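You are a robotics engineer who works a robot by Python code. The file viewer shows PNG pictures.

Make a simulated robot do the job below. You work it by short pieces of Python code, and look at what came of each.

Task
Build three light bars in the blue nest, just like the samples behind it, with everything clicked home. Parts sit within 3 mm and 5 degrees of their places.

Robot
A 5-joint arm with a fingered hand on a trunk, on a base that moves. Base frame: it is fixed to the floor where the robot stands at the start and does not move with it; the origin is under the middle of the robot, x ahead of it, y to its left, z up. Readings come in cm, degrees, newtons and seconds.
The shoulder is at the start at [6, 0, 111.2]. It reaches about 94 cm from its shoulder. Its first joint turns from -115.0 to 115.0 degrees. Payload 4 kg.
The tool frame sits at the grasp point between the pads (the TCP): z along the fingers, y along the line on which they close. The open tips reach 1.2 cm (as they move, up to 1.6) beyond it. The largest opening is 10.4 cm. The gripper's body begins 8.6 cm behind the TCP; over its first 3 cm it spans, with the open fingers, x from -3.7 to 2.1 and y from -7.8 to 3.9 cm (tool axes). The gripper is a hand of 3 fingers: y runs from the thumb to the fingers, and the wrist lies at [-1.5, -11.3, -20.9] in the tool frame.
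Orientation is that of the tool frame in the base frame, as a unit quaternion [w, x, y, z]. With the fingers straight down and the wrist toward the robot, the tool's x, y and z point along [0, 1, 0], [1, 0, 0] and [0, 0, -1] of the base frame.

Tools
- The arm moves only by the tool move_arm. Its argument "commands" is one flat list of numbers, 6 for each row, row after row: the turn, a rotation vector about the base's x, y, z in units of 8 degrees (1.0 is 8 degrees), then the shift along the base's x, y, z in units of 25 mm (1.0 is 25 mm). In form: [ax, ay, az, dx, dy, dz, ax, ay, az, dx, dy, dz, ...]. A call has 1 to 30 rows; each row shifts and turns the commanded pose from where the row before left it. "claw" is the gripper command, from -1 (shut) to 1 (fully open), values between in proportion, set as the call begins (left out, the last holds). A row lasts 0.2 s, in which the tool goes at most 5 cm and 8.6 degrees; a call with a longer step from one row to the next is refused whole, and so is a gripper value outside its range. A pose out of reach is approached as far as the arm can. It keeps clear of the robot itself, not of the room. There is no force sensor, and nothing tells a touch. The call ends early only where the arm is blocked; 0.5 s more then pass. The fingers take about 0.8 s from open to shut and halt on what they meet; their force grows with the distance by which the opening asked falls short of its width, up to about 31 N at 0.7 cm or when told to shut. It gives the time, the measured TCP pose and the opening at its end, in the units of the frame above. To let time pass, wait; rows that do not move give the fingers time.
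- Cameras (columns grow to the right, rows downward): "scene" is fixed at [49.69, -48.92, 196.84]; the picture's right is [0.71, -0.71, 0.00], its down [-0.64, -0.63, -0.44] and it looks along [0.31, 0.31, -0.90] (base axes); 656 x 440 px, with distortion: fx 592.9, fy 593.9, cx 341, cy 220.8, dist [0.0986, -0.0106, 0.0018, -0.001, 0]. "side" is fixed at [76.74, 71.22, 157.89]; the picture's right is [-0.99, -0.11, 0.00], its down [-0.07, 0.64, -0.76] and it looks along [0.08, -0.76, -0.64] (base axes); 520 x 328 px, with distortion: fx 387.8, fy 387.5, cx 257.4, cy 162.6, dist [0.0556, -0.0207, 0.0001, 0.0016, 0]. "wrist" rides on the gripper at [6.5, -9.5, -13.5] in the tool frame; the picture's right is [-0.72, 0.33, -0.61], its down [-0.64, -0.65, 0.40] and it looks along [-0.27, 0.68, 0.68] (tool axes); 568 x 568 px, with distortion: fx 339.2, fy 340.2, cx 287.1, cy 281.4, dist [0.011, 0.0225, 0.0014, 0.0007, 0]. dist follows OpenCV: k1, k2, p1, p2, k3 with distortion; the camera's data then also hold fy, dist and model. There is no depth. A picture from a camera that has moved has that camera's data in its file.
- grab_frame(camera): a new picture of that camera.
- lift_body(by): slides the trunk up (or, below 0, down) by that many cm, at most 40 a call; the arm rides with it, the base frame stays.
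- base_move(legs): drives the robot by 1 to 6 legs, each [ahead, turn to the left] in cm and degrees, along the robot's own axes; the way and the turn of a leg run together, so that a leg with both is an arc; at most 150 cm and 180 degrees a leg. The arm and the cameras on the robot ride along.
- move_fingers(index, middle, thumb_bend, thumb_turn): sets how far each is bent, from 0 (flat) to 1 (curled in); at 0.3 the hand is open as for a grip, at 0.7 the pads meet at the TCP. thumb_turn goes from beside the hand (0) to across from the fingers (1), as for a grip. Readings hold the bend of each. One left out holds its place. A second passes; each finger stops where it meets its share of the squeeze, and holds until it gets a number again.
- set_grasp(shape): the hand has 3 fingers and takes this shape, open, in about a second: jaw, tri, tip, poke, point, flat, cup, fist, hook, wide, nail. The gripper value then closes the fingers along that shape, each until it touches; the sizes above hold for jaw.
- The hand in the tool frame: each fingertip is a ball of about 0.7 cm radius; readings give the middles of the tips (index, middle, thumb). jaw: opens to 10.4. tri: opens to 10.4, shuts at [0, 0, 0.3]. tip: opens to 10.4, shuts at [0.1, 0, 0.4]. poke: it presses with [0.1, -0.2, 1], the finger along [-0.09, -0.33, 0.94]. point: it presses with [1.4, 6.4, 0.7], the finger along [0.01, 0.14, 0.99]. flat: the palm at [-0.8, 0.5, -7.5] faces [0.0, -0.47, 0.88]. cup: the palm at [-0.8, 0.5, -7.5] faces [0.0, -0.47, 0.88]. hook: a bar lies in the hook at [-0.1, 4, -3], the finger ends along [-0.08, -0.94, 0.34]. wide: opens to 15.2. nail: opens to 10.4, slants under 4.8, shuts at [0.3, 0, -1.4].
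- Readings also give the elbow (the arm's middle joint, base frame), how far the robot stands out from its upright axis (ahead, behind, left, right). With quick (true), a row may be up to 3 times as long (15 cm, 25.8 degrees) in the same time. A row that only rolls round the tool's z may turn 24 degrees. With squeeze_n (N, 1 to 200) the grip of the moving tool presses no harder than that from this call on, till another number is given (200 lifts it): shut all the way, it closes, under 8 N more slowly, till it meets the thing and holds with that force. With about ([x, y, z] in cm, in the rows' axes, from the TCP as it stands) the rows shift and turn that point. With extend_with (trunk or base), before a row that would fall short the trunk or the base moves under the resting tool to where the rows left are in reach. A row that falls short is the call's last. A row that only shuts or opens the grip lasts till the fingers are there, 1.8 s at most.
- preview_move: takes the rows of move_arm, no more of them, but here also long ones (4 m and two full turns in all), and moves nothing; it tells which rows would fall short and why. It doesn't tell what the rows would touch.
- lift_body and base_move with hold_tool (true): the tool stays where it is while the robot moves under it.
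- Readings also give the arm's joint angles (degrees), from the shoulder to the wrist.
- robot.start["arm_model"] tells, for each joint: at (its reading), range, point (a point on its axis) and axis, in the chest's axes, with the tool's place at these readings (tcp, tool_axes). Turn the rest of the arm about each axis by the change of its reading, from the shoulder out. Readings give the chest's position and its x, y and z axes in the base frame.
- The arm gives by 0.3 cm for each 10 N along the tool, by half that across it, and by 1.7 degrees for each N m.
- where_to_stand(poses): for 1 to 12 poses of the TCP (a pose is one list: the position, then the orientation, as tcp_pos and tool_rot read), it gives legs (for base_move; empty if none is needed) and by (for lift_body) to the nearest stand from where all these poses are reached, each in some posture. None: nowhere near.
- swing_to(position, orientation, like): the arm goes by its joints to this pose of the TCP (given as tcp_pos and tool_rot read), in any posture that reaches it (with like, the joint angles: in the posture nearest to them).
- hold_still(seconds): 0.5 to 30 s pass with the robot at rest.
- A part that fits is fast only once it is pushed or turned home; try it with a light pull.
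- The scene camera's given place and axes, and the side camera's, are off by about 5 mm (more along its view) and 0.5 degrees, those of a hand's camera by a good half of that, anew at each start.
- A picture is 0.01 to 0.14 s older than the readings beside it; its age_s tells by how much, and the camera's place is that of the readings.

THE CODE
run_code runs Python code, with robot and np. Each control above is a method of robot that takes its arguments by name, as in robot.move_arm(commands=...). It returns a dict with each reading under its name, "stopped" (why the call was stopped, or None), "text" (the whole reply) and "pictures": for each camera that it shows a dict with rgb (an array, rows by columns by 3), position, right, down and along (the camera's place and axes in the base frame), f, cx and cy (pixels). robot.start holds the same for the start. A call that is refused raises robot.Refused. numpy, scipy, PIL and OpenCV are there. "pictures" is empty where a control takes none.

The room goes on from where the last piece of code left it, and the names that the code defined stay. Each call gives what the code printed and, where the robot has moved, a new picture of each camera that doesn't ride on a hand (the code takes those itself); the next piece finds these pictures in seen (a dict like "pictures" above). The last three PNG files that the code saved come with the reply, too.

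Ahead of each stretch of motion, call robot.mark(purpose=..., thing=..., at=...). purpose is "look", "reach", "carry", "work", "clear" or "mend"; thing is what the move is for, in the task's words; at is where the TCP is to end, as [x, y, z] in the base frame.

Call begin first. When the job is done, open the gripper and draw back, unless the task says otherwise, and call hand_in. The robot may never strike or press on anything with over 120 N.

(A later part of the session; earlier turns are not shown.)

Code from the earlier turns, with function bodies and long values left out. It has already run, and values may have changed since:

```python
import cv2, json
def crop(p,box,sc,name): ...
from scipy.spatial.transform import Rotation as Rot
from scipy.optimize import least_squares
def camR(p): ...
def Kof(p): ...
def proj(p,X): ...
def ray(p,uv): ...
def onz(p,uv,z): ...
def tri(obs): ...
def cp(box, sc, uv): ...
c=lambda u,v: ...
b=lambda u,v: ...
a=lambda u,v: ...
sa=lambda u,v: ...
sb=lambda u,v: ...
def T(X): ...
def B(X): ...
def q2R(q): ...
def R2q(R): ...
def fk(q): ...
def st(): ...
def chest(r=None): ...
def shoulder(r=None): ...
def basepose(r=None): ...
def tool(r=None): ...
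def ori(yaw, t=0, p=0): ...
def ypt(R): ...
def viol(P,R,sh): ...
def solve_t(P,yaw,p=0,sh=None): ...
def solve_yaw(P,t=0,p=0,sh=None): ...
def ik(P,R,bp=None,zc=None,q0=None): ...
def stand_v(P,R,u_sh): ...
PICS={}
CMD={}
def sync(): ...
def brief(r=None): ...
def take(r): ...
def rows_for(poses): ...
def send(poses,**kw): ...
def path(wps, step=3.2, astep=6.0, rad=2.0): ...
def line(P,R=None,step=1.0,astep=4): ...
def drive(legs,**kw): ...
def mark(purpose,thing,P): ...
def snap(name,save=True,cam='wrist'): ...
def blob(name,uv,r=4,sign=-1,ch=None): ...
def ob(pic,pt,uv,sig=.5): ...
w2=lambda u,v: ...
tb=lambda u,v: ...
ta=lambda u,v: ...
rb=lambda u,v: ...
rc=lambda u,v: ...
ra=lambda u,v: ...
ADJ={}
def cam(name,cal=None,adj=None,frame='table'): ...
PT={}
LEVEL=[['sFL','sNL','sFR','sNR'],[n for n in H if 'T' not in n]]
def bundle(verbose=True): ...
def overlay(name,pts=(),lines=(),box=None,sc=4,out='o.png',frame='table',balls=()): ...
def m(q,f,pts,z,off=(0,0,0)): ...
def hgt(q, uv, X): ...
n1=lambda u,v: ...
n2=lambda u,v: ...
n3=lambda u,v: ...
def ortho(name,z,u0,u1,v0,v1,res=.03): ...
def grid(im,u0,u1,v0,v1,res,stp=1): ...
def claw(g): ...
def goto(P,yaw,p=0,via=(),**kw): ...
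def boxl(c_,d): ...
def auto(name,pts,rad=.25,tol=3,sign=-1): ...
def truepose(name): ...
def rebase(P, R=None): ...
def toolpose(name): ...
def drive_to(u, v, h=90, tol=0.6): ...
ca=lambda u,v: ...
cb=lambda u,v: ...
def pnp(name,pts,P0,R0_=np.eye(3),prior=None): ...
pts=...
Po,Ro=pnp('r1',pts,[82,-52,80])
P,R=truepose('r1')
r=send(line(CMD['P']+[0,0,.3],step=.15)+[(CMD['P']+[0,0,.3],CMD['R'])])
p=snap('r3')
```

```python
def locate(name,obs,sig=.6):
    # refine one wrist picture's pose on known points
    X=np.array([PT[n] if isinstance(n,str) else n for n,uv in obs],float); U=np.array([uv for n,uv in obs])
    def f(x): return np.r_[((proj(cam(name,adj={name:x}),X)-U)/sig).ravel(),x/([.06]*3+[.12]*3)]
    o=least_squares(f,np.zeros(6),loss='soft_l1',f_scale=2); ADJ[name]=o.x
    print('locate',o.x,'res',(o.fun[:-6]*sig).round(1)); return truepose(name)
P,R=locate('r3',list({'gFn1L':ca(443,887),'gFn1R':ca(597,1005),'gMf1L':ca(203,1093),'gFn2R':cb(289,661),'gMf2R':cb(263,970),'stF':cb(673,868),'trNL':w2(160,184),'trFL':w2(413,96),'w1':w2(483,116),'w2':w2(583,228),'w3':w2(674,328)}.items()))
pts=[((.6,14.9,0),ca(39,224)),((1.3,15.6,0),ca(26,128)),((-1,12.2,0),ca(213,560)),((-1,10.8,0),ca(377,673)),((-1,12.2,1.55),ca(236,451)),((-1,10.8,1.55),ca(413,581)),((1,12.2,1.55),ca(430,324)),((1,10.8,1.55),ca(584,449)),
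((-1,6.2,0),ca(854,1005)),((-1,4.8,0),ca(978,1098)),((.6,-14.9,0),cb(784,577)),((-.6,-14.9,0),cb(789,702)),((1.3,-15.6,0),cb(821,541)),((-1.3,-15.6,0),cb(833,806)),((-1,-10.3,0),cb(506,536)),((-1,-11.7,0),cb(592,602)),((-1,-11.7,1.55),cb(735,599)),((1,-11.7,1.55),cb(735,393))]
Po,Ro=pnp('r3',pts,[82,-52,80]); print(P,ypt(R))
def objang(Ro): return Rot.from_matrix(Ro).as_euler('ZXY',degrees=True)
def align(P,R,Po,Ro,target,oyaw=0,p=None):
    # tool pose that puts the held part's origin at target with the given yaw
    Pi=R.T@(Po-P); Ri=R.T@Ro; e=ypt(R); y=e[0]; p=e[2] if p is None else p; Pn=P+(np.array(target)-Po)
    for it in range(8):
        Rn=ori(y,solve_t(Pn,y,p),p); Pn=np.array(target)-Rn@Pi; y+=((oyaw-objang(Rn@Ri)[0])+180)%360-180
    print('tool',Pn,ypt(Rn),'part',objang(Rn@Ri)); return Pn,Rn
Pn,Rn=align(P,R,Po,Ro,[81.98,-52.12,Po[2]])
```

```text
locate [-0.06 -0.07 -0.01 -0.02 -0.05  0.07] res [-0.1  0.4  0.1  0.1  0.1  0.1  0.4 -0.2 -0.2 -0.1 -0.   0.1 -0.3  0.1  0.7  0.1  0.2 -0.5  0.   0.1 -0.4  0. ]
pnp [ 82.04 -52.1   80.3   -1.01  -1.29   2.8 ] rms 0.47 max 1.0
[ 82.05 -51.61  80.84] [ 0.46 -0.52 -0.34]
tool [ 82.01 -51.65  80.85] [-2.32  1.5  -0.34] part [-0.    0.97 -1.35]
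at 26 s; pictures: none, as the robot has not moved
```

```python
rebase(P,R)
Pn,Rn=align(P,R,Po,Ro,[81.98,-52.08,Po[2]+.03])
L=line(Pn,Rn,astep=1); r=send(L+[(Pn,Rn),(Pn-[0,0,.2],Rn),(Pn-[0,0,.4],Rn),(Pn-[0,0,.58],Rn)])
p=snap('r4'); print(toolpose('r4')[0],ypt(toolpose('r4')[1]))
crop(p,(0,100,260,340),5,'a.png'); crop(p,(320,380,520,568),6,'b.png')
```

```text
tool [ 82.01 -51.61  80.88] [-2.32  1.53 -0.34] part [-0.    1.   -1.35]
t=28.0 P=[ 81.97 -51.55  80.23] ypt=[-2.4  1.6  0.1] err=[-0.04  0.06 -0.07] gap=2.44 base=[ 29.16 -58.97  89.77] zc=111.11 stop=None
[ 82.01 -51.61  80.2 ] [-2.41  1.51  0.05]
at 28 s; pictures: scene, side, w.png, a.png, b.png
```

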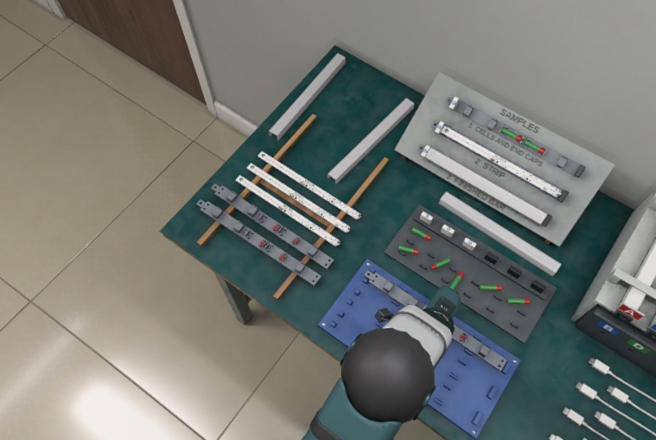

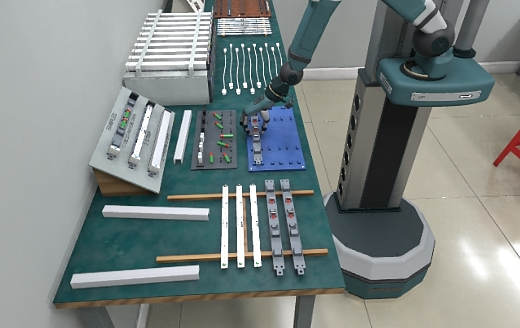

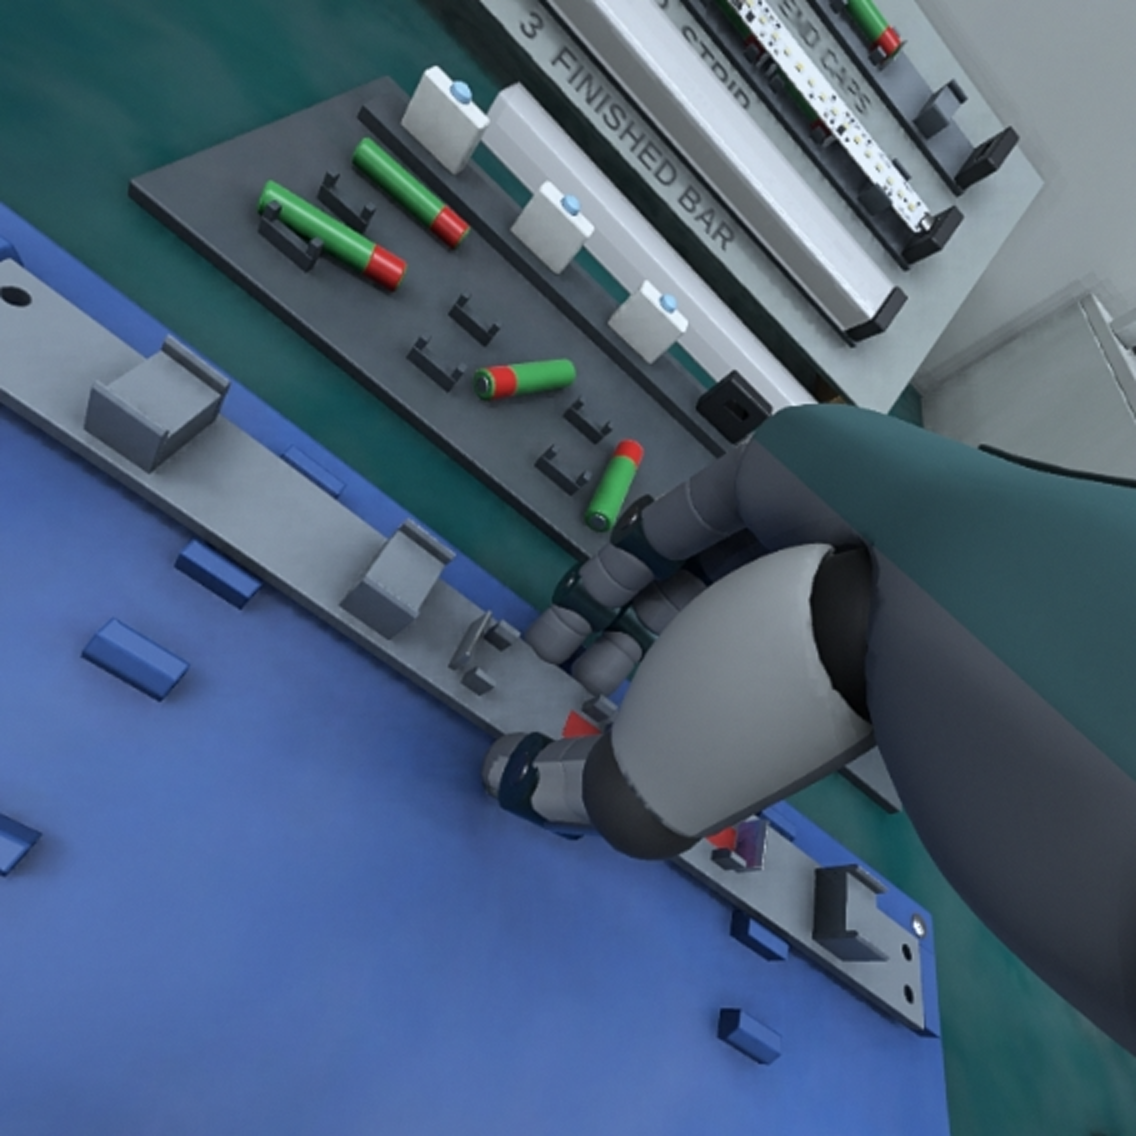

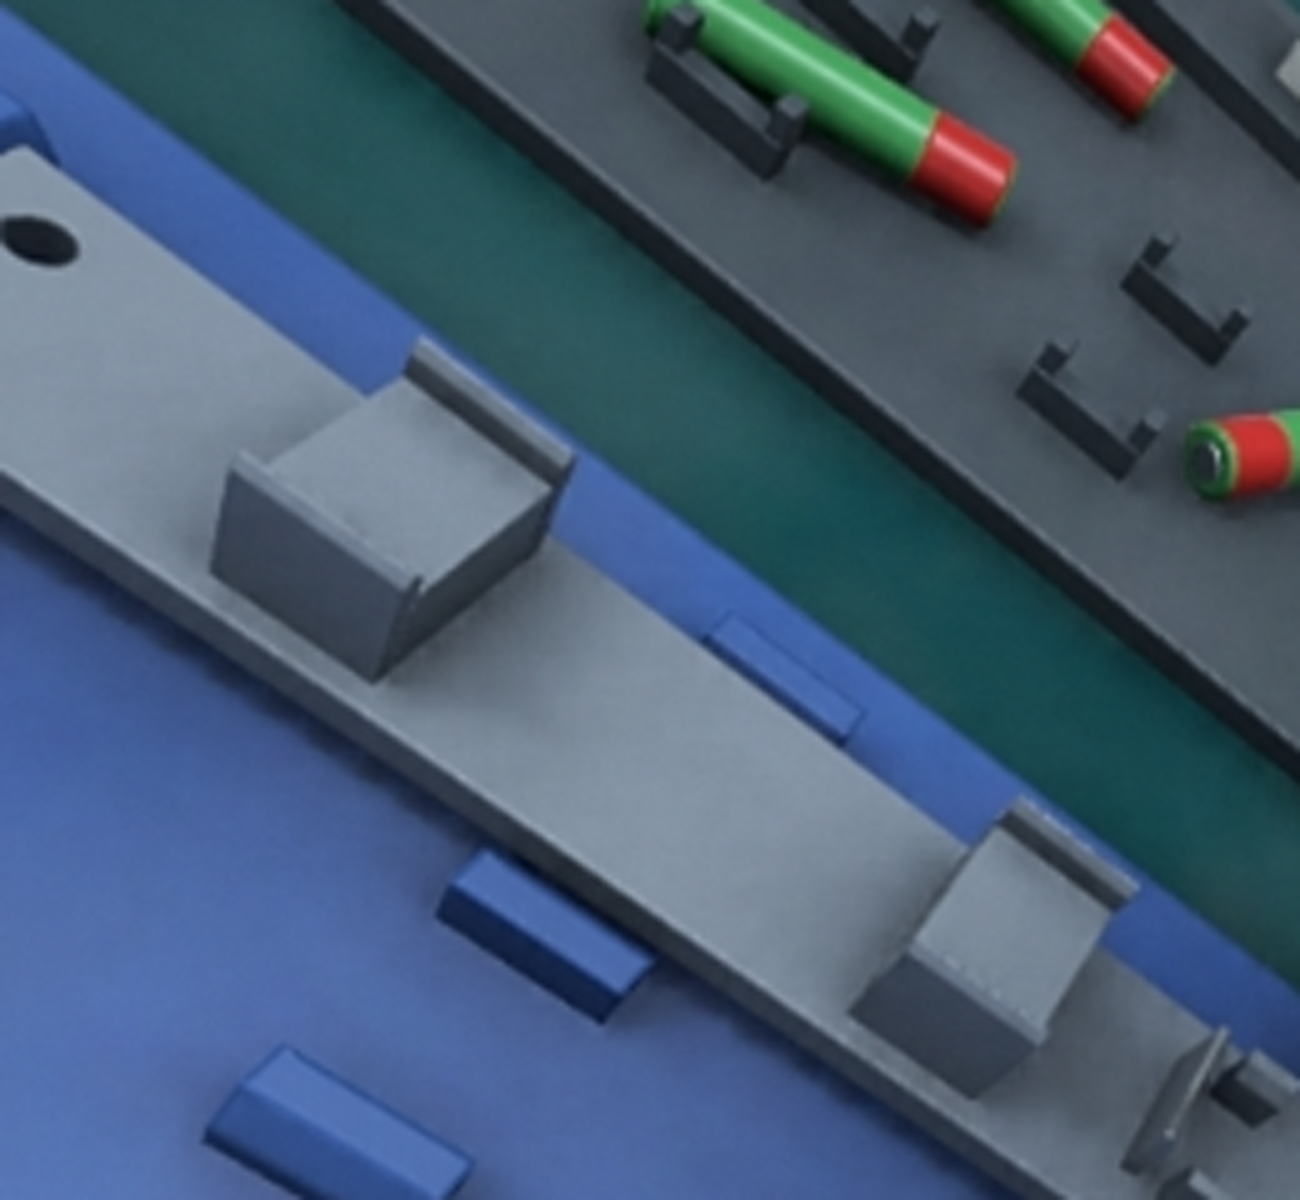

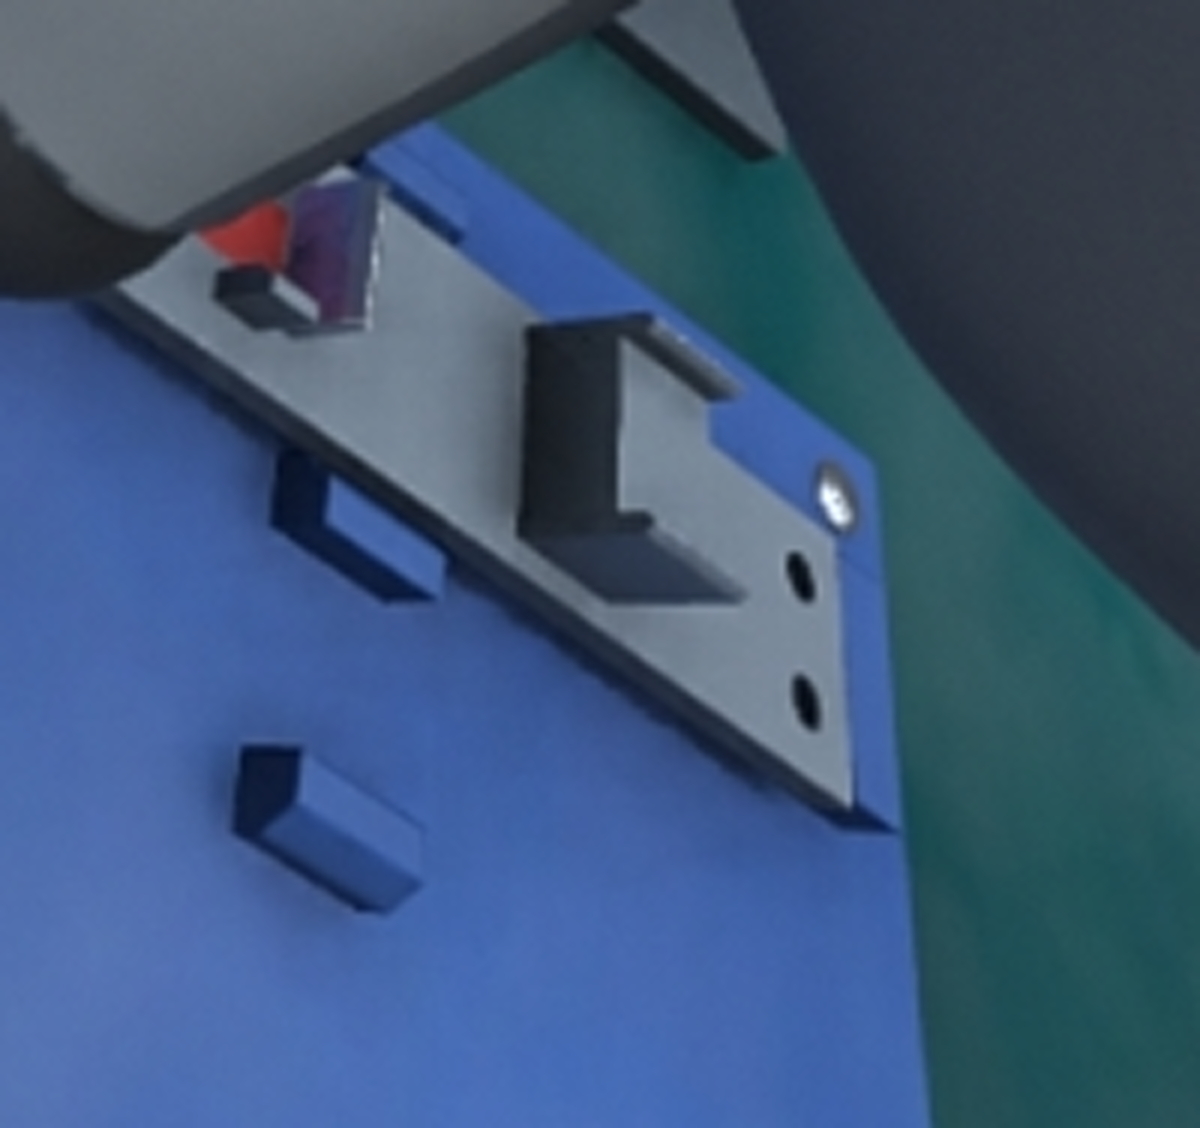

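```python
mark('clear','light bar base',[74,-51.5,84])
r=send(line(CMD['P']),claw=claw(3.2))
p=snap('r5',False); print(toolpose('r5')[0],ypt(toolpose('r5')[1]))
def base_lines(c_,R_=np.eye(3)):
    L=boxl([0,0,-.2],[2.6,31.2,.4])[1:2]+[[[-1.3,15.6,-.4],[-1.3,-15.6,-.4]]]
    for v in (11.5,5.5,-11): L+=boxl([0,v,.775],[2,1.4,1.55])
    for v in (14.9,-14.9):
        for u in (.6,-.6): L.append([[u+.25*np.cos(t_),v+.25*np.sin(t_),0] for t_ in np.linspace(0,6.283,13)])
    return [np.array(c_)+np.array(l)@R_.T for l in L]
overlay('r5',lines=base_lines([81.98,-52.1,79.2]),box=(0,100,500,568),sc=2.6)
```

```text
t=29.1 P=[ 81.98 -51.55  80.27] ypt=[-2.4  1.5 -0. ] err=[-0.03  0.06 -0.03] gap=3.1 base=[ 29.14 -58.97  89.77] zc=111.11 stop=None
[ 82.03 -51.61  80.25] [-2.41  1.5  -0.05]
at 29 s; pictures: scene, side, o.png
```

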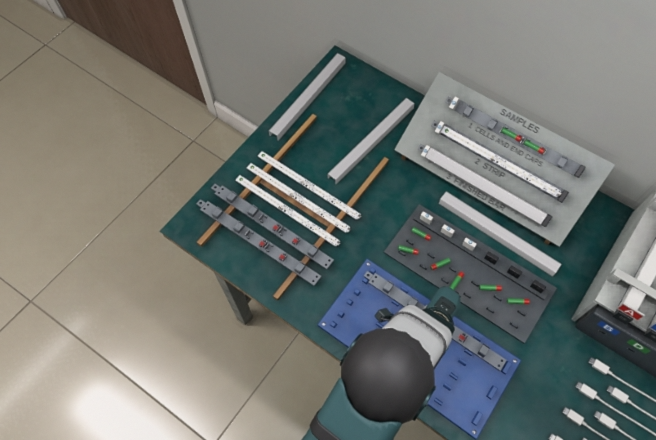

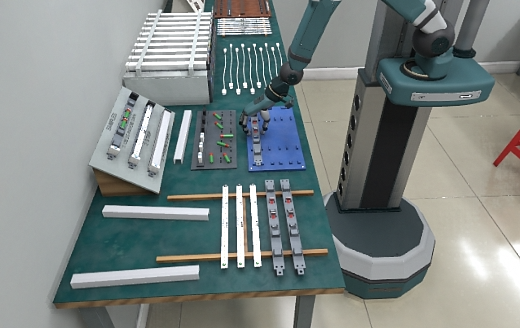

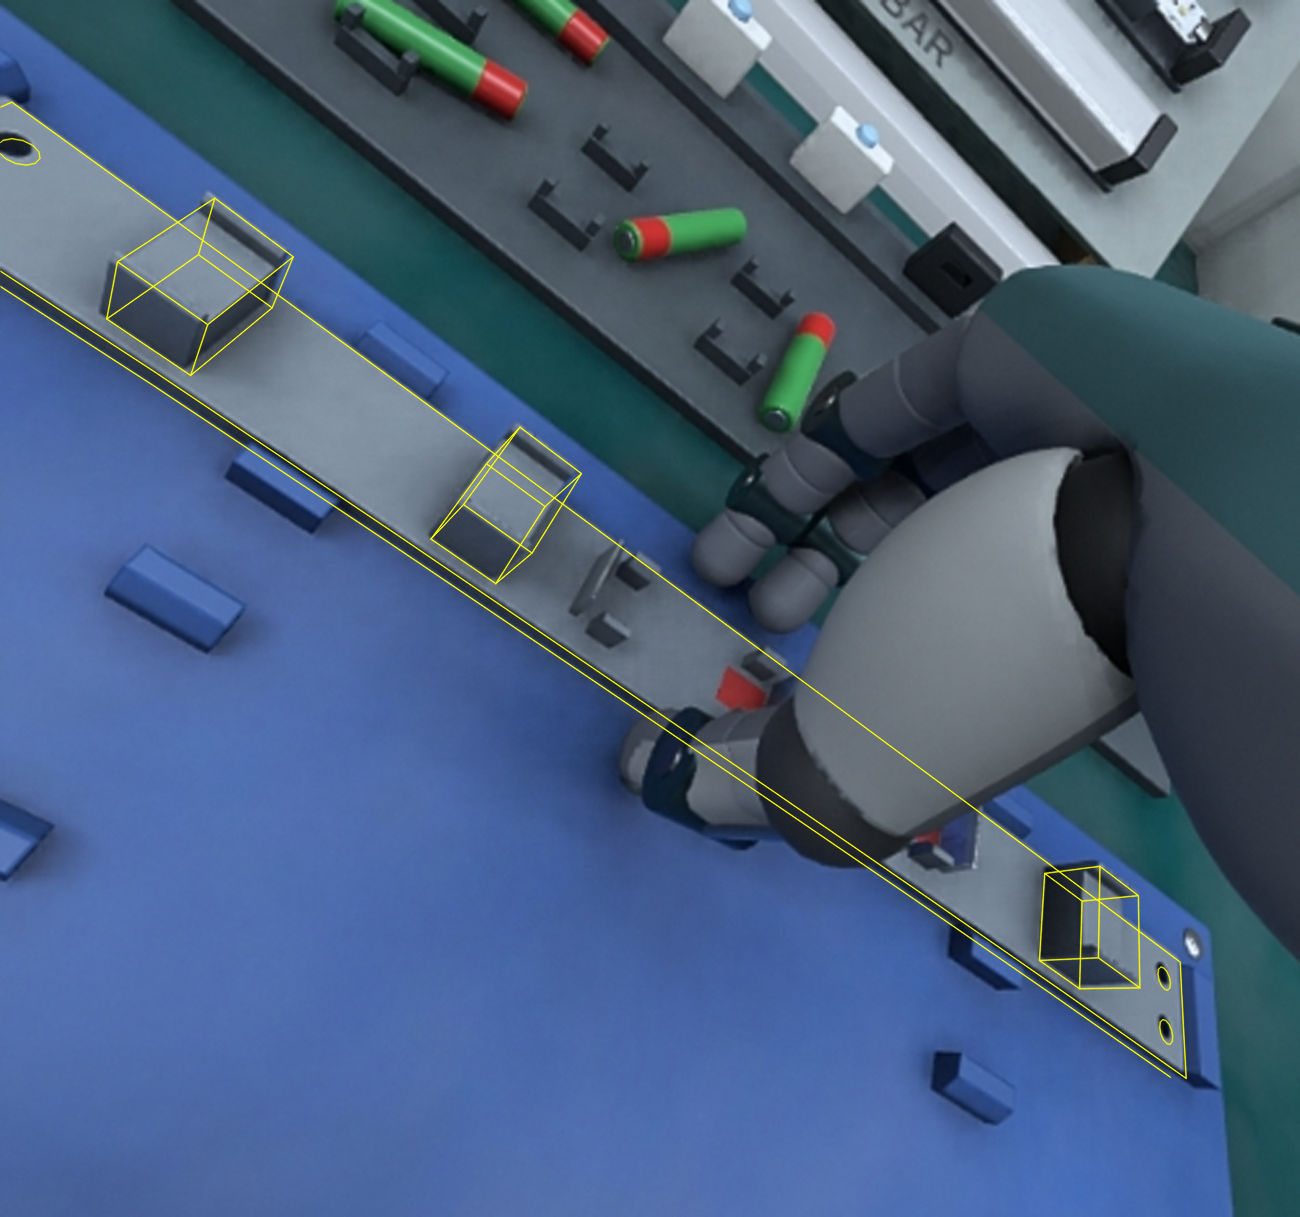

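```python
from scipy.ndimage import map_coordinates, gaussian_filter
HANDPOLY=np.array([[568,235],[500,222],[430,200],[385,198],[365,220],[330,243],[305,246],[296,272],[274,285],[260,312],[262,332],[286,346],[302,352],[298,364],[250,362],[236,380],[238,402],[262,420],[300,430],[325,438],[350,428],[436,378],[452,430],[490,478],[568,535]],np.int32)
def handmask(poly=HANDPOLY):
    m_=np.zeros((568,568),np.uint8); cv2.fillPoly(m_,[np.array(poly,np.int32)],1); return m_
def edge_fit(names,edges,P0,R0_=np.eye(3),prior=(1,1,1,5,5,5),search=(4,3,2,1.5),mask=True,show=None,spacing=4,minmag=2.5,quiet=False):
    # edges: list of polylines in the part's frame, or a function(camera position in part frame) giving them
    names=[names] if isinstance(names,str) else names
    x=np.r_[np.array(P0,float),0,0,0]; x0=x.copy(); cams={n:cam(n) for n in names}
    ims={n:gaussian_filter(cams[n]['rgb'].astype(float),(.6,.6,0)) for n in names}
    hm=handmask() if mask is True else (None if mask is False else mask)
    pose=lambda x:(x[:3],Rot.from_rotvec(np.radians(x[3:])).as_matrix()@R0_)
    for sr in search:
        Pp,Rp=pose(x); data=[]
        for n in names:
            q=cams[n]; E=edges(Rp.T@(q['position']-Pp)) if callable(edges) else edges; X=[];Dd=[]
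            for L in E:
                L=np.array(L,float)
                for a_,b_ in zip(L[:-1],L[1:]):
                    uv=proj(q,Pp+np.array([a_,b_])@Rp.T); ln=min(np.linalg.norm(uv[1]-uv[0]),900); k=max(1,int(ln/spacing))
                    for t_ in (np.arange(k)+.5)/k: X.append(a_+(b_-a_)*t_); Dd.append((b_-a_)/np.linalg.norm(b_-a_))
            X=np.array(X);Dd=np.array(Dd); uv=proj(q,Pp+X@Rp.T); tg=proj(q,Pp+(X+.01*Dd)@Rp.T)-uv; tg/=np.linalg.norm(tg,axis=1,keepdims=True); nr=np.c_[-tg[:,1],tg[:,0]]
            H_,W_=q['rgb'].shape[:2]; ok=(uv[:,0]>3)&(uv[:,1]>3)&(uv[:,0]<W_-4)&(uv[:,1]<H_-4)
            if hm is not None and PICS[n]['cam']=='wrist': ok[ok]&=hm[uv[ok,1].astype(int),uv[ok,0].astype(int)]==0
            X,uv,nr,tg=X[ok],uv[ok],nr[ok],tg[ok]
            ts=np.arange(-sr-.5,sr+.51,.25); prof=0
            for o_ in (-1,0,1):
                S_=uv[:,None,:]+nr[:,None,:]*ts[None,:,None]+o_*tg[:,None,:]
                prof=prof+np.stack([map_coordinates(ims[n][...,c_],[S_[...,1],S_[...,0]],order=1,mode='nearest') for c_ in range(3)],-1)/3
            g=np.linalg.norm(prof[:,4:]-prof[:,:-4],axis=2)/np.sqrt(3); tt=ts[2:-2]; j=(g*np.exp(-.5*(tt/(sr*1.0))**2)).argmax(1)
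            for _ in range(4):
                i_=np.arange(len(j)); jl=np.clip(j-1,0,len(tt)-1); jr=np.clip(j+1,0,len(tt)-1); j=np.where(g[i_,jl]>g[i_,j],jl,np.where(g[i_,jr]>g[i_,j],jr,j))
            good=(j>0)&(j<len(tt)-1)&(g[i_,j]>minmag); jl=np.clip(j-1,0,len(tt)-1); jr=np.clip(j+1,0,len(tt)-1)
            den=g[i_,jl]-2*g[i_,j]+g[i_,jr]; off=tt[j]+.25*np.where(den<0,.5*(g[i_,jl]-g[i_,jr])/np.minimum(den,-1e-9),0)
            data.append((q,X[good],(uv+nr*off[:,None])[good],nr[good]))
        def f(x):
            Pp,Rp=pose(x); return np.concatenate([((proj(q,Pp+X@Rp.T)-U)*N).sum(1) for q,X,U,N in data if len(X)]+[(x-x0)/np.array(prior)*.5])
        o=least_squares(f,x,loss='cauchy',f_scale=.7); x=o.x
    sd=.5*np.sqrt(np.diag(np.linalg.inv(o.jac.T@o.jac))); Pp,Rp=pose(x)
    if not quiet: print('fit',Pp,'yaw,aboutU,aboutV',objang(Rp),'n',len(o.fun)-6,'med',np.median(np.abs(o.fun)).round(2),'sd',sd)
    if show is not None:
        n=names[0]; E=edges(Rp.T@(cams[n]['position']-Pp)) if callable(edges) else edges
        overlay(n,lines=[Pp+np.array(l)@Rp.T for l in E],**show)
    return Pp,Rp
def circ(c_,r_,n=12): return [[c_[0]+r_*np.cos(t_),c_[1]+r_*np.sin(t_),c_[2]] for t_ in np.linspace(0,2*np.pi,n+1)]
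def base_edges(cpos):
    E=[[[1.3,15.6,0],[1.3,13.2,0]],[[1.3,9,0],[1.3,7,0]],[[1.3,-13.8,0],[1.3,-15.6,0],[-1.3,-15.6,0]],[[1.3,15.6,0],[.7,15.6,0]]]
    E+=[[[-1.3,v0,0],[-1.3,v1,0]] for v0,v1 in ((15.6,10),(7,0),(-2,-7),(-10,-15.6))]
    for v in (14.9,-14.9):
        for u in (.6,-.6): E.append(circ([u,v,0],.25))
    for v in (11.5,5.5,-11):
        E+=[[[-1,v+.7,1.55],[-1,v+.7,0],[-1,v-.7,0],[-1,v-.7,1.55]],[[1,v+.7,1.55],[1,v-.7,1.55]]]
    return E
Po,Ro=edge_fit('r5',base_edges,[81.98,-52.1,79.2],show=dict(box=(0,100,500,568),sc=2.6))
edge_fit('r3',base_edges,[82.04,-52.1,80.3],Rot.from_rotvec(np.radians([-1,-1.3,2.8])).as_matrix())
edge_fit('rack2',base_edges,[69.15,-12,79.5]); edge_fit('rack2',base_edges,[74.15,-12,79.5]); edge_fit('rack1',base_edges,[74.15,-12,79.5]); print(PT['b2Lf'],PT['b2Rf'])
```

```text
fit [ 82.   -51.98  79.26] yaw,aboutU,aboutV [0.16 0.08 0.56] n 214 med 0.12 sd [0.01 0.01 0.01 0.05 0.21 0.04]
fit [ 82.03 -52.08  80.3 ] yaw,aboutU,aboutV [ 2.76 -1.03  0.02] n 226 med 0.14 sd [0.01 0.01 0.01 0.04 0.2  0.03]
fit [ 69.13 -11.99  79.51] yaw,aboutU,aboutV [-0.   -0.03  0.27] n 221 med 0.15 sd [0.01 0.01 0.01 0.06 0.24 0.04]
fit [ 74.13 -11.99  79.5 ] yaw,aboutU,aboutV [-0.02 -0.01  0.08] n 183 med 0.11 sd [0.01 0.01 0.01 0.07 0.25 0.06]
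fit [ 74.12 -12.01  79.53] yaw,aboutU,aboutV [0.1  0.2  0.39] n 130 med 0.1 sd [0.02 0.02 0.03 0.15 0.5  0.09]
[74.75  2.92 79.48] [ 74.76 -26.93  79.48]
at 29 s; pictures: o.png
```

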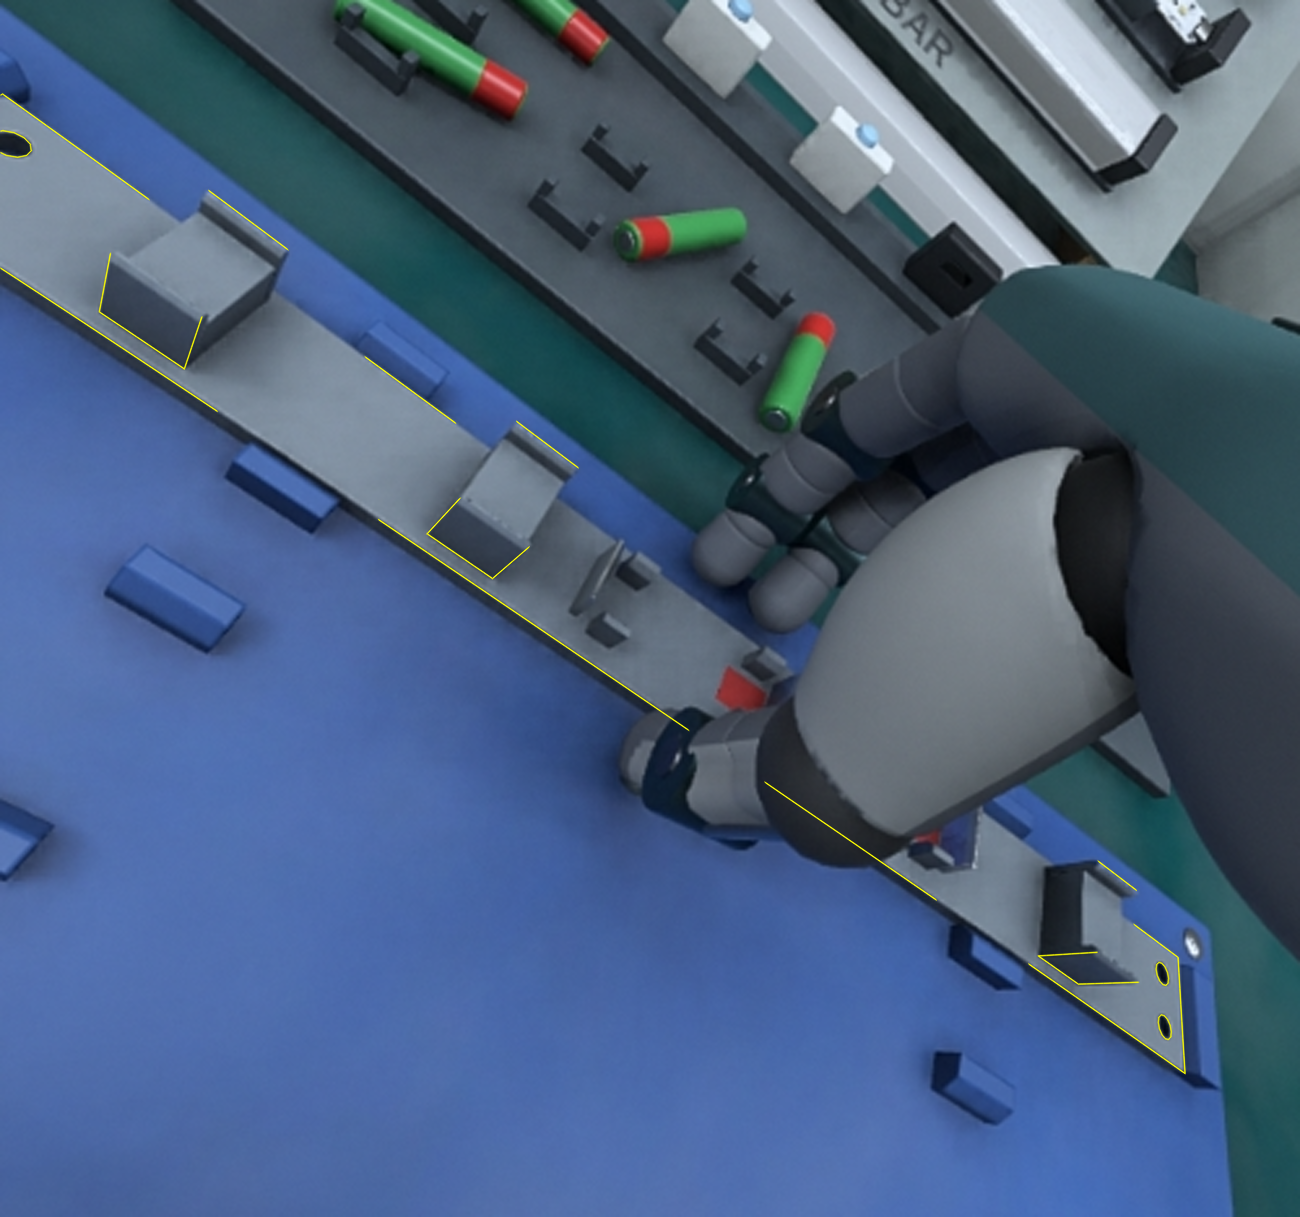

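```python
rebase(*toolpose('r5'))
mark('reach','light bar base',[74.15,-11,80])
sh=shoulder(); P=CMD['P']
r=send(path([([P[0],P[1],83.6],1,0),([74.2,sh[1]+1.5,83.6],0,0)],step=2.6))
legs=drive_to(29.2,-11.0-7.5); print(legs); r=drive(legs)
p=snap('rack3',False)
Po,Ro=edge_fit('rack3',base_edges,[74.15,-12,79.5],search=(6,4,2,1.5),show=dict(sc=2)); P,R=truepose('rack3'); print(P,ypt(R),st()['fingertips'])
```

```text
t=30.6 P=[ 74.11 -51.46  83.7 ] ypt=[-0.2  0.1 -0.1] err=[-0.09  0.02  0.1 ] gap=3.16 base=[ 29.14 -58.97  89.77] zc=111.11 stop=None
[[np.float64(40.47120202414014), np.float64(0.2334560895743465)]]
t=32.9 P=[ 74.26 -11.49  83.77] ypt=[-0.1  0.   0. ] err=[0. 0. 0.] gap=3.16 base=[ 29.28 -19.05  89.84] zc=111.11 stop=None
fit [ 74.43 -12.02  79.63] yaw,aboutU,aboutV [0.77 0.   0.32] n 212 med 0.13 sd [0.01 0.01 0.01 0.06 0.26 0.04]
[ 74.3  -11.53  83.8 ] [-0.06 -0.11 -0.09] [[0.63, 2.34, 0.33], [-1.15, 2.27, 0.39], [0.05, -2.37, 0.26]]
at 33 s; pictures: scene, side, o.png
```

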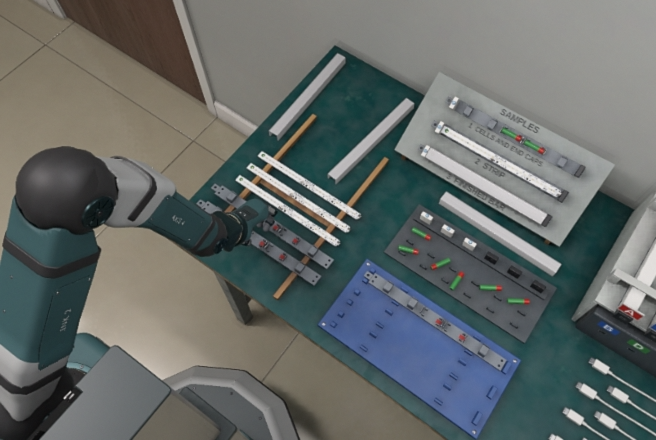

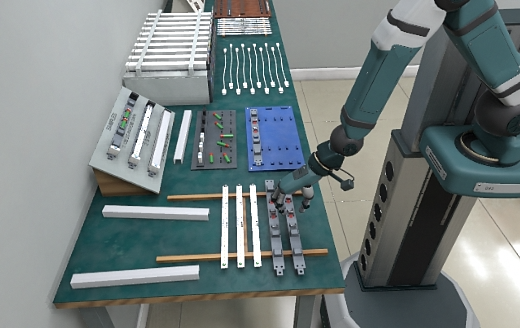

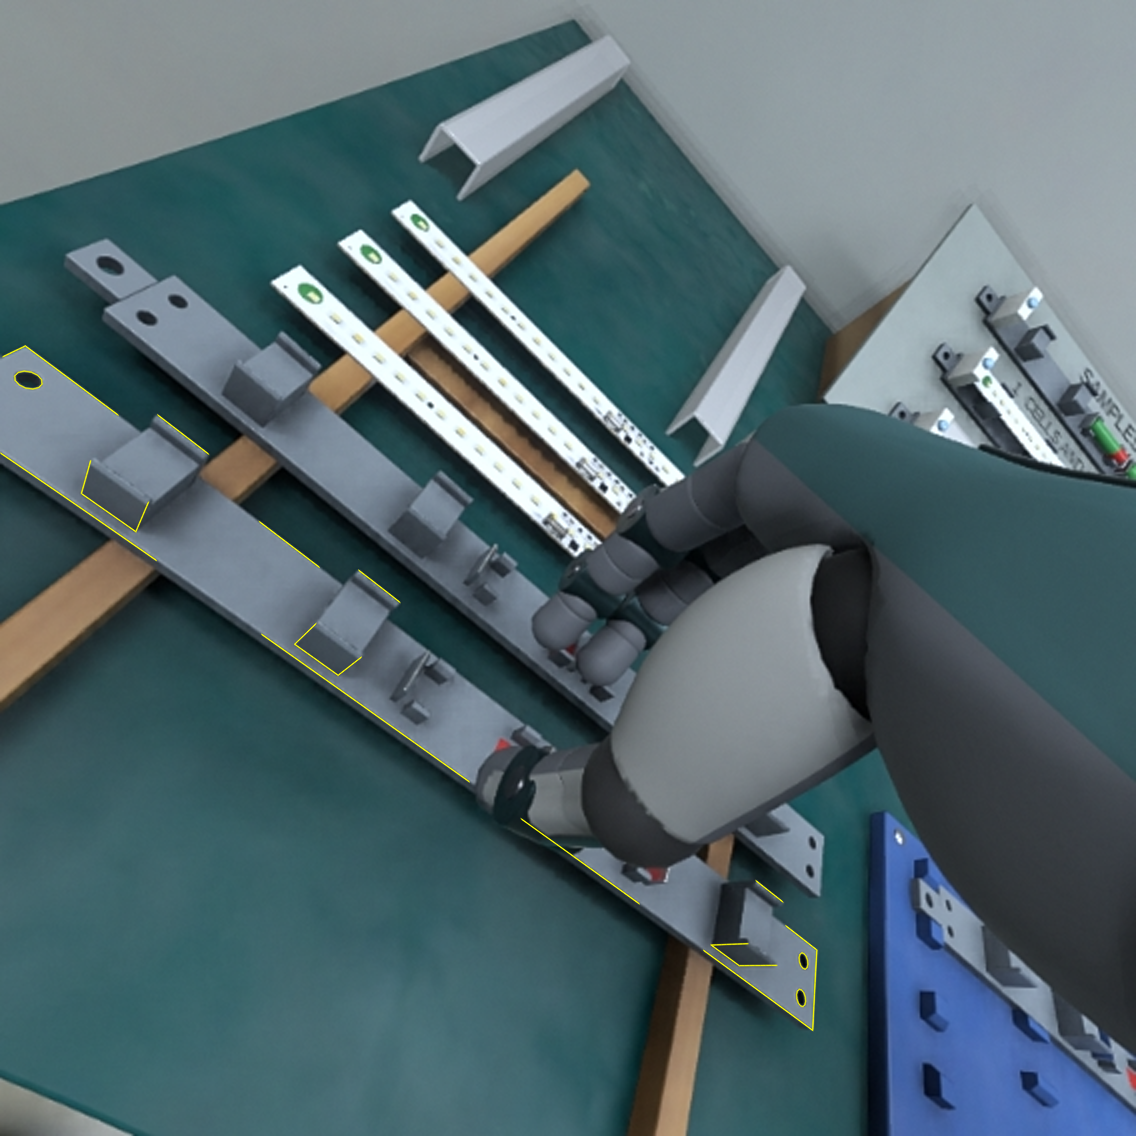

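```python
edge_fit('rack3',base_edges,[79.15,-12,79.6],search=(6,4,2,1.5))
rebase(P,R)
G=Po+Ro@np.array([-.12,1.0,.52]); yaw=objang(Ro)[0]; Rg=ori(yaw,solve_t(G,yaw)); print(G,ypt(Rg))
r=send(line(G+[0,0,1.2],Rg,step=1.5)+[(G+[0,0,.5],Rg),(G,Rg)])
if abs(tool()[0][2]-G[2])<.3:
    r=send(line(CMD['P']),claw=-1,squeeze_n=10); print(r['fingertips'])
p=snap('g2',False); P,R=truepose('g2'); print(P,ypt(R))
Po,Ro=edge_fit('g2',base_edges,Po,Ro,search=(6,4,2,1.5),show=dict(sc=2)); edge_fit('g2',base_edges,[79.15,-12,79.6],search=(6,4,2,1.5))
```

```text
fit [ 79.16 -12.    79.62] yaw,aboutU,aboutV [0.04 0.04 0.24] n 186 med 0.08 sd [0.01 0.01 0.01 0.07 0.26 0.06]
[ 74.3  -11.02  80.15] [ 0.77 -0.08  0.  ]
t=34.1 P=[ 74.27 -11.11  79.97] ypt=[ 0.8  0.1 -0.1] err=[-0.03 -0.09 -0.18] gap=3.16 base=[ 29.19 -19.09  89.85] zc=111.24 stop=None
t=35.4 P=[ 74.24 -11.1   79.98] ypt=[ 0.7  0.2 -0.1] err=[-0.06 -0.08 -0.17] gap=2.16 base=[ 29.17 -19.09  89.84] zc=111.24 stop=None
[[0.49, 1.7, 0.45], [-1.11, 1.79, 0.32], [0.1, -1.95, 0.29]]
[ 74.29 -11.08  79.93] [ 0.71  0.15 -0.16]
fit [ 74.23 -12.03  79.8 ] yaw,aboutU,aboutV [ 1.53  1.65 -0.22] n 149 med 0.31 sd [0.01 0.01 0.01 0.05 0.37 0.05]
fit [ 78.89 -12.17  79.68] yaw,aboutU,aboutV [1.16 1.23 2.1 ] n 159 med 0.14 sd [0.01 0.01 0.01 0.06 0.24 0.06]
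at 35 s; pictures: scene, side, o.png
```

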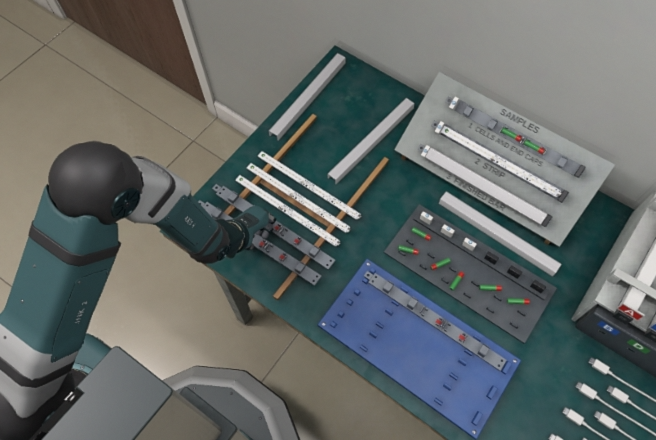

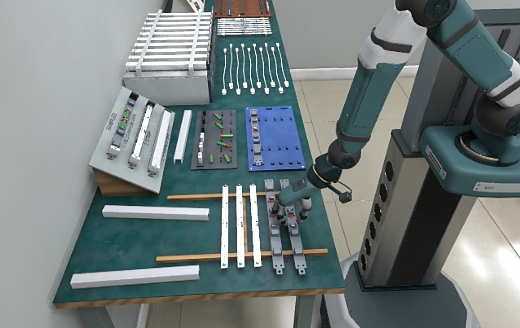

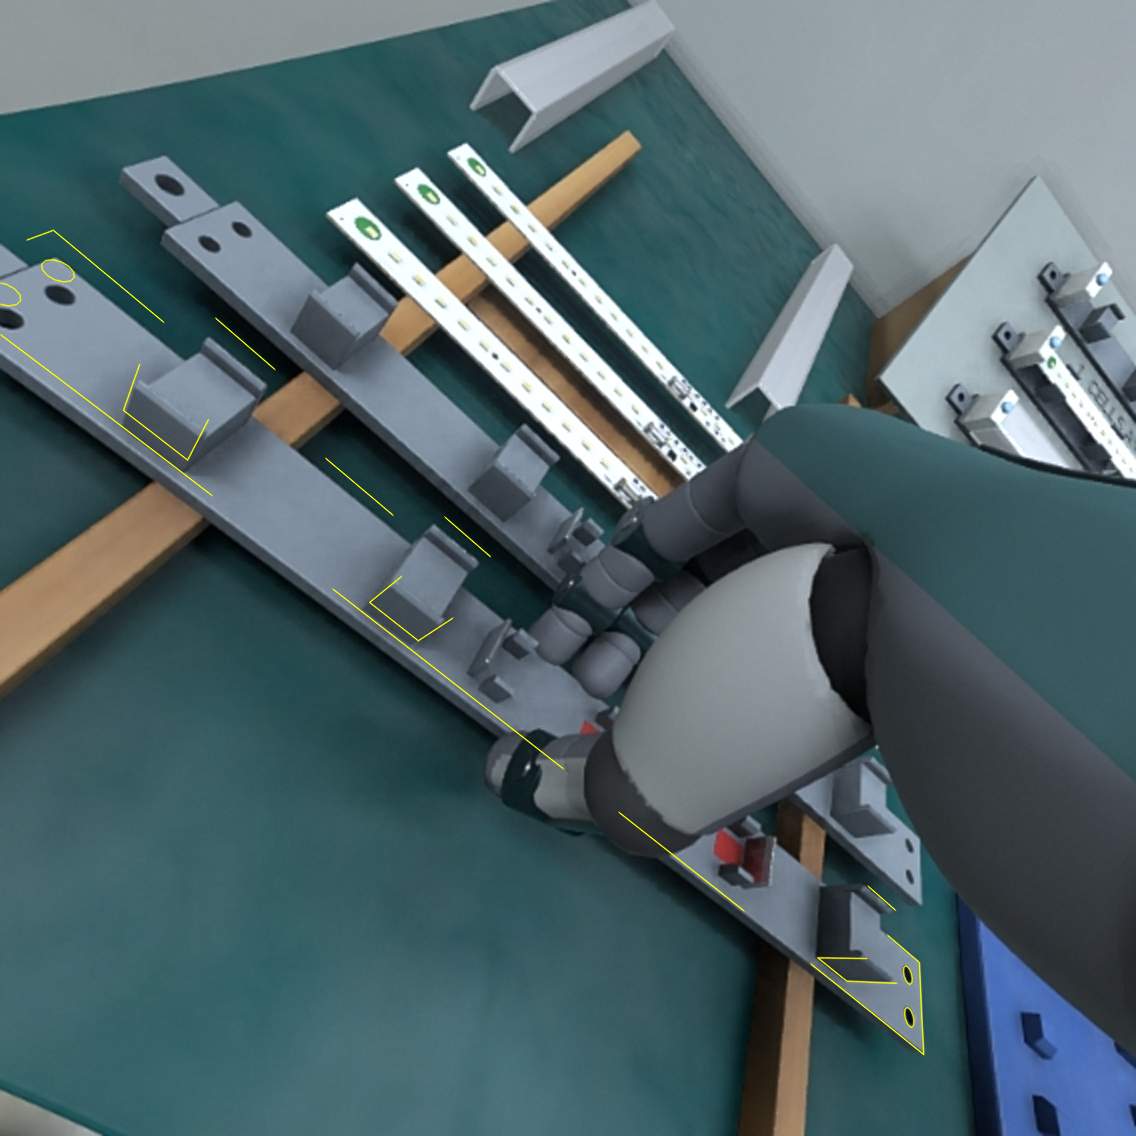

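```python
def holes_init(name,P0,R0_,win=26):
    q=cam(name); g=gaussian_filter(q['rgb'].astype(float).mean(2),1); pts=[]
    for v,r_ in ((14.9,7),(-14.9,4)):
        X=np.array([[.6,v,0],[-.6,v,0]]); uv=proj(q,P0+X@R0_.T); best=None
        dark=gaussian_filter(g,r_*1.3)-gaussian_filter(g,r_*.4)
        for dx in range(-win,win+1):
            for dy in range(-win,win+1):
                w=uv+[dx,dy]; ok=(w[:,0]>0)&(w[:,0]<567)&(w[:,1]>0)&(w[:,1]<567)
                if not ok[0]: continue
                sc_=dark[w[ok,1].astype(int),w[ok,0].astype(int)].clip(None,45).sum()-.08*np.hypot(dx,dy)
                if best is None or sc_>best[0]: best=(sc_,w,ok)
        for X_,w in zip(X[best[2]],best[1][best[2]]):
            if w[0]>r_+1: pts.append((X_,blob(name,w,r_+2)))
    return pnp(name,pts,P0,R0_,prior=(.3,.15,.15,2,1,2))
def fit_base(name,P0,R0_=np.eye(3),show=None):
    P1,R1=holes_init(name,np.array(P0,float),R0_); return edge_fit(name,base_edges,P1,R1,search=(4,3,2,1.5),show=show)
Po,Ro=fit_base('g2',[74.3,-12.03,79.5],show=dict(sc=2)); fit_base('g2',[79.15,-12,79.5])
```

```text
pnp [ 74.29 -12.05  79.42   0.27   0.08   1.39] rms 0.14 max 0.3
fit [ 74.3  -12.03  79.41] yaw,aboutU,aboutV [1.33 0.18 0.21] n 239 med 0.15 sd [0.01 0.01 0.01 0.04 0.19 0.03]
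pnp [ 78.73 -12.31  78.72   3.27   0.84  -1.2 ] rms 2.19 max 7.4
fit [ 78.9  -12.21  78.6 ] yaw,aboutU,aboutV [-1.38  2.93 -1.21] n 118 med 0.4 sd [0.01 0.01 0.01 0.07 0.46 0.07]
at 35 s; pictures: o.png
```

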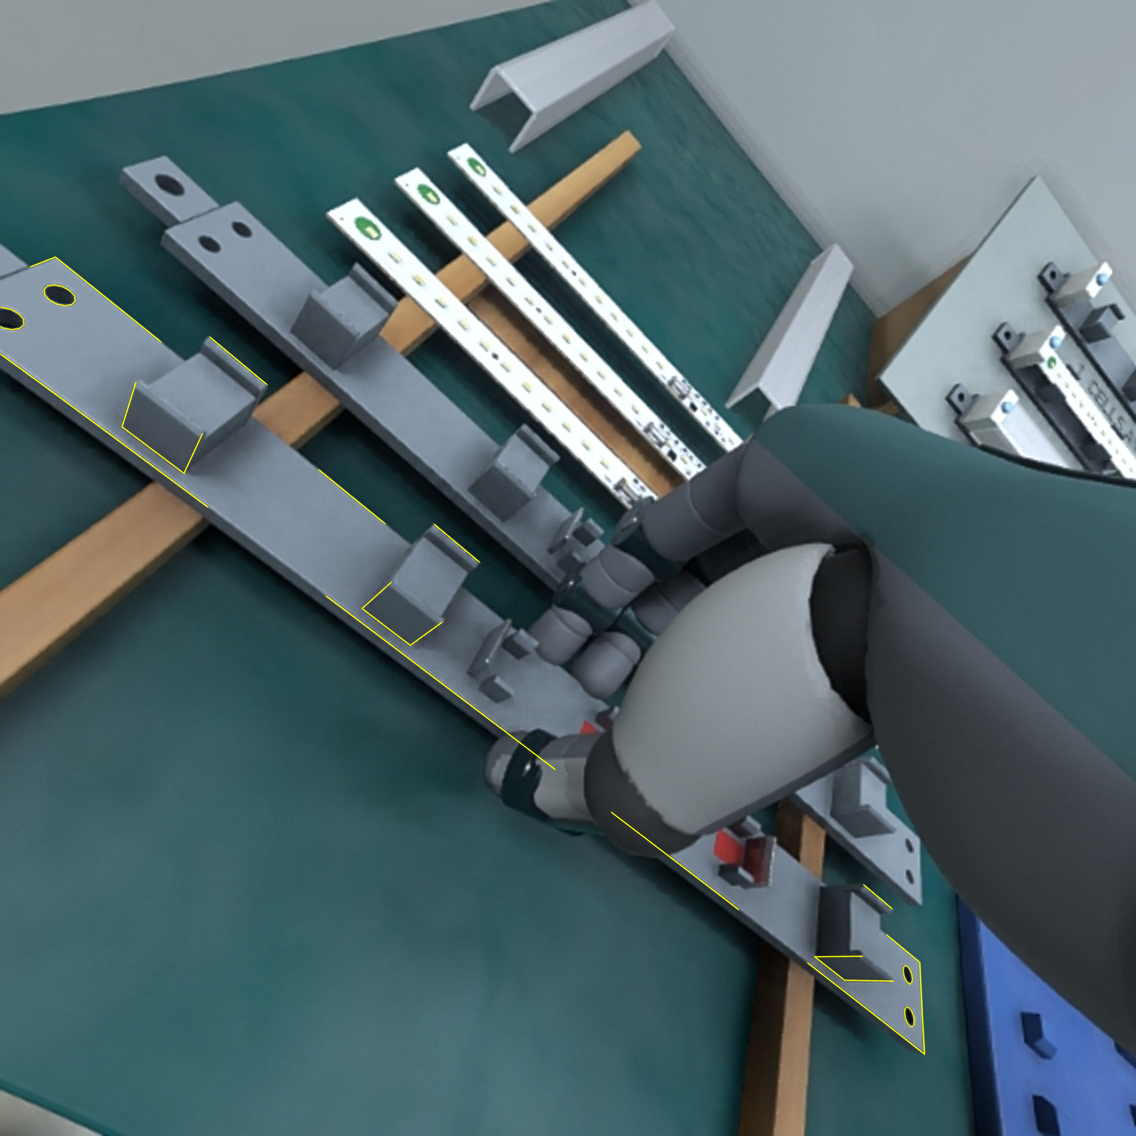

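```python
rebase(P,R); INH=(R.T@(Po-P),R.T@Ro)
mark('carry','light bar base',[76.15,-51.1,80.2])
r=send(path([([P[0],P[1],83.0],0,0),([76.2,P[1],83.8],0,0)],step=2,rad=1.5))
legs=drive_to(29.2,-58.1); print(legs); r=drive(legs)
p=snap('c4',False); P,R=truepose('c4')
Po,Ro=fit_base('c4',P+R@INH[0],R@INH[1],show=dict(sc=2)); print(P,ypt(R))
edge_fit('c4',base_edges,[82,-52.03,79.2])
```

```text
t=36.7 P=[ 76.09 -11.06  84.  ] ypt=[ 0.7  0.1 -0.1] err=[-0.11  0.02  0.2 ] gap=0.64 base=[ 29.18 -19.09  89.84] zc=111.24 stop=None
[[np.float64(-39.007150747307335), np.float64(0.15809585423805572)]]
t=39.2 P=[ 75.86 -49.66  83.91] ypt=[ 0.5 -0.  -0.2] err=[0. 0. 0.] gap=0.0 base=[ 29.   -57.68  89.55] zc=111.13 stop=None
pnp [ 76.44 -50.67  83.14   4.06  -0.34   2.44] rms 2.18 max 7.1
fit [ 76.21 -50.81  83.25] yaw,aboutU,aboutV [3.67 5.64 4.23] n 54 med 0.28 sd [0.03 0.04 0.03 0.21 0.5  0.19]
[ 75.92 -49.7   83.89] [ 0.48 -0.01 -0.2 ]
fit [ 81.95 -51.92  79.33] yaw,aboutU,aboutV [0.29 0.19 0.31] n 170 med 0.1 sd [0.02 0.01 0.02 0.08 0.29 0.07]
at 39 s; pictures: scene, side, o.png
```

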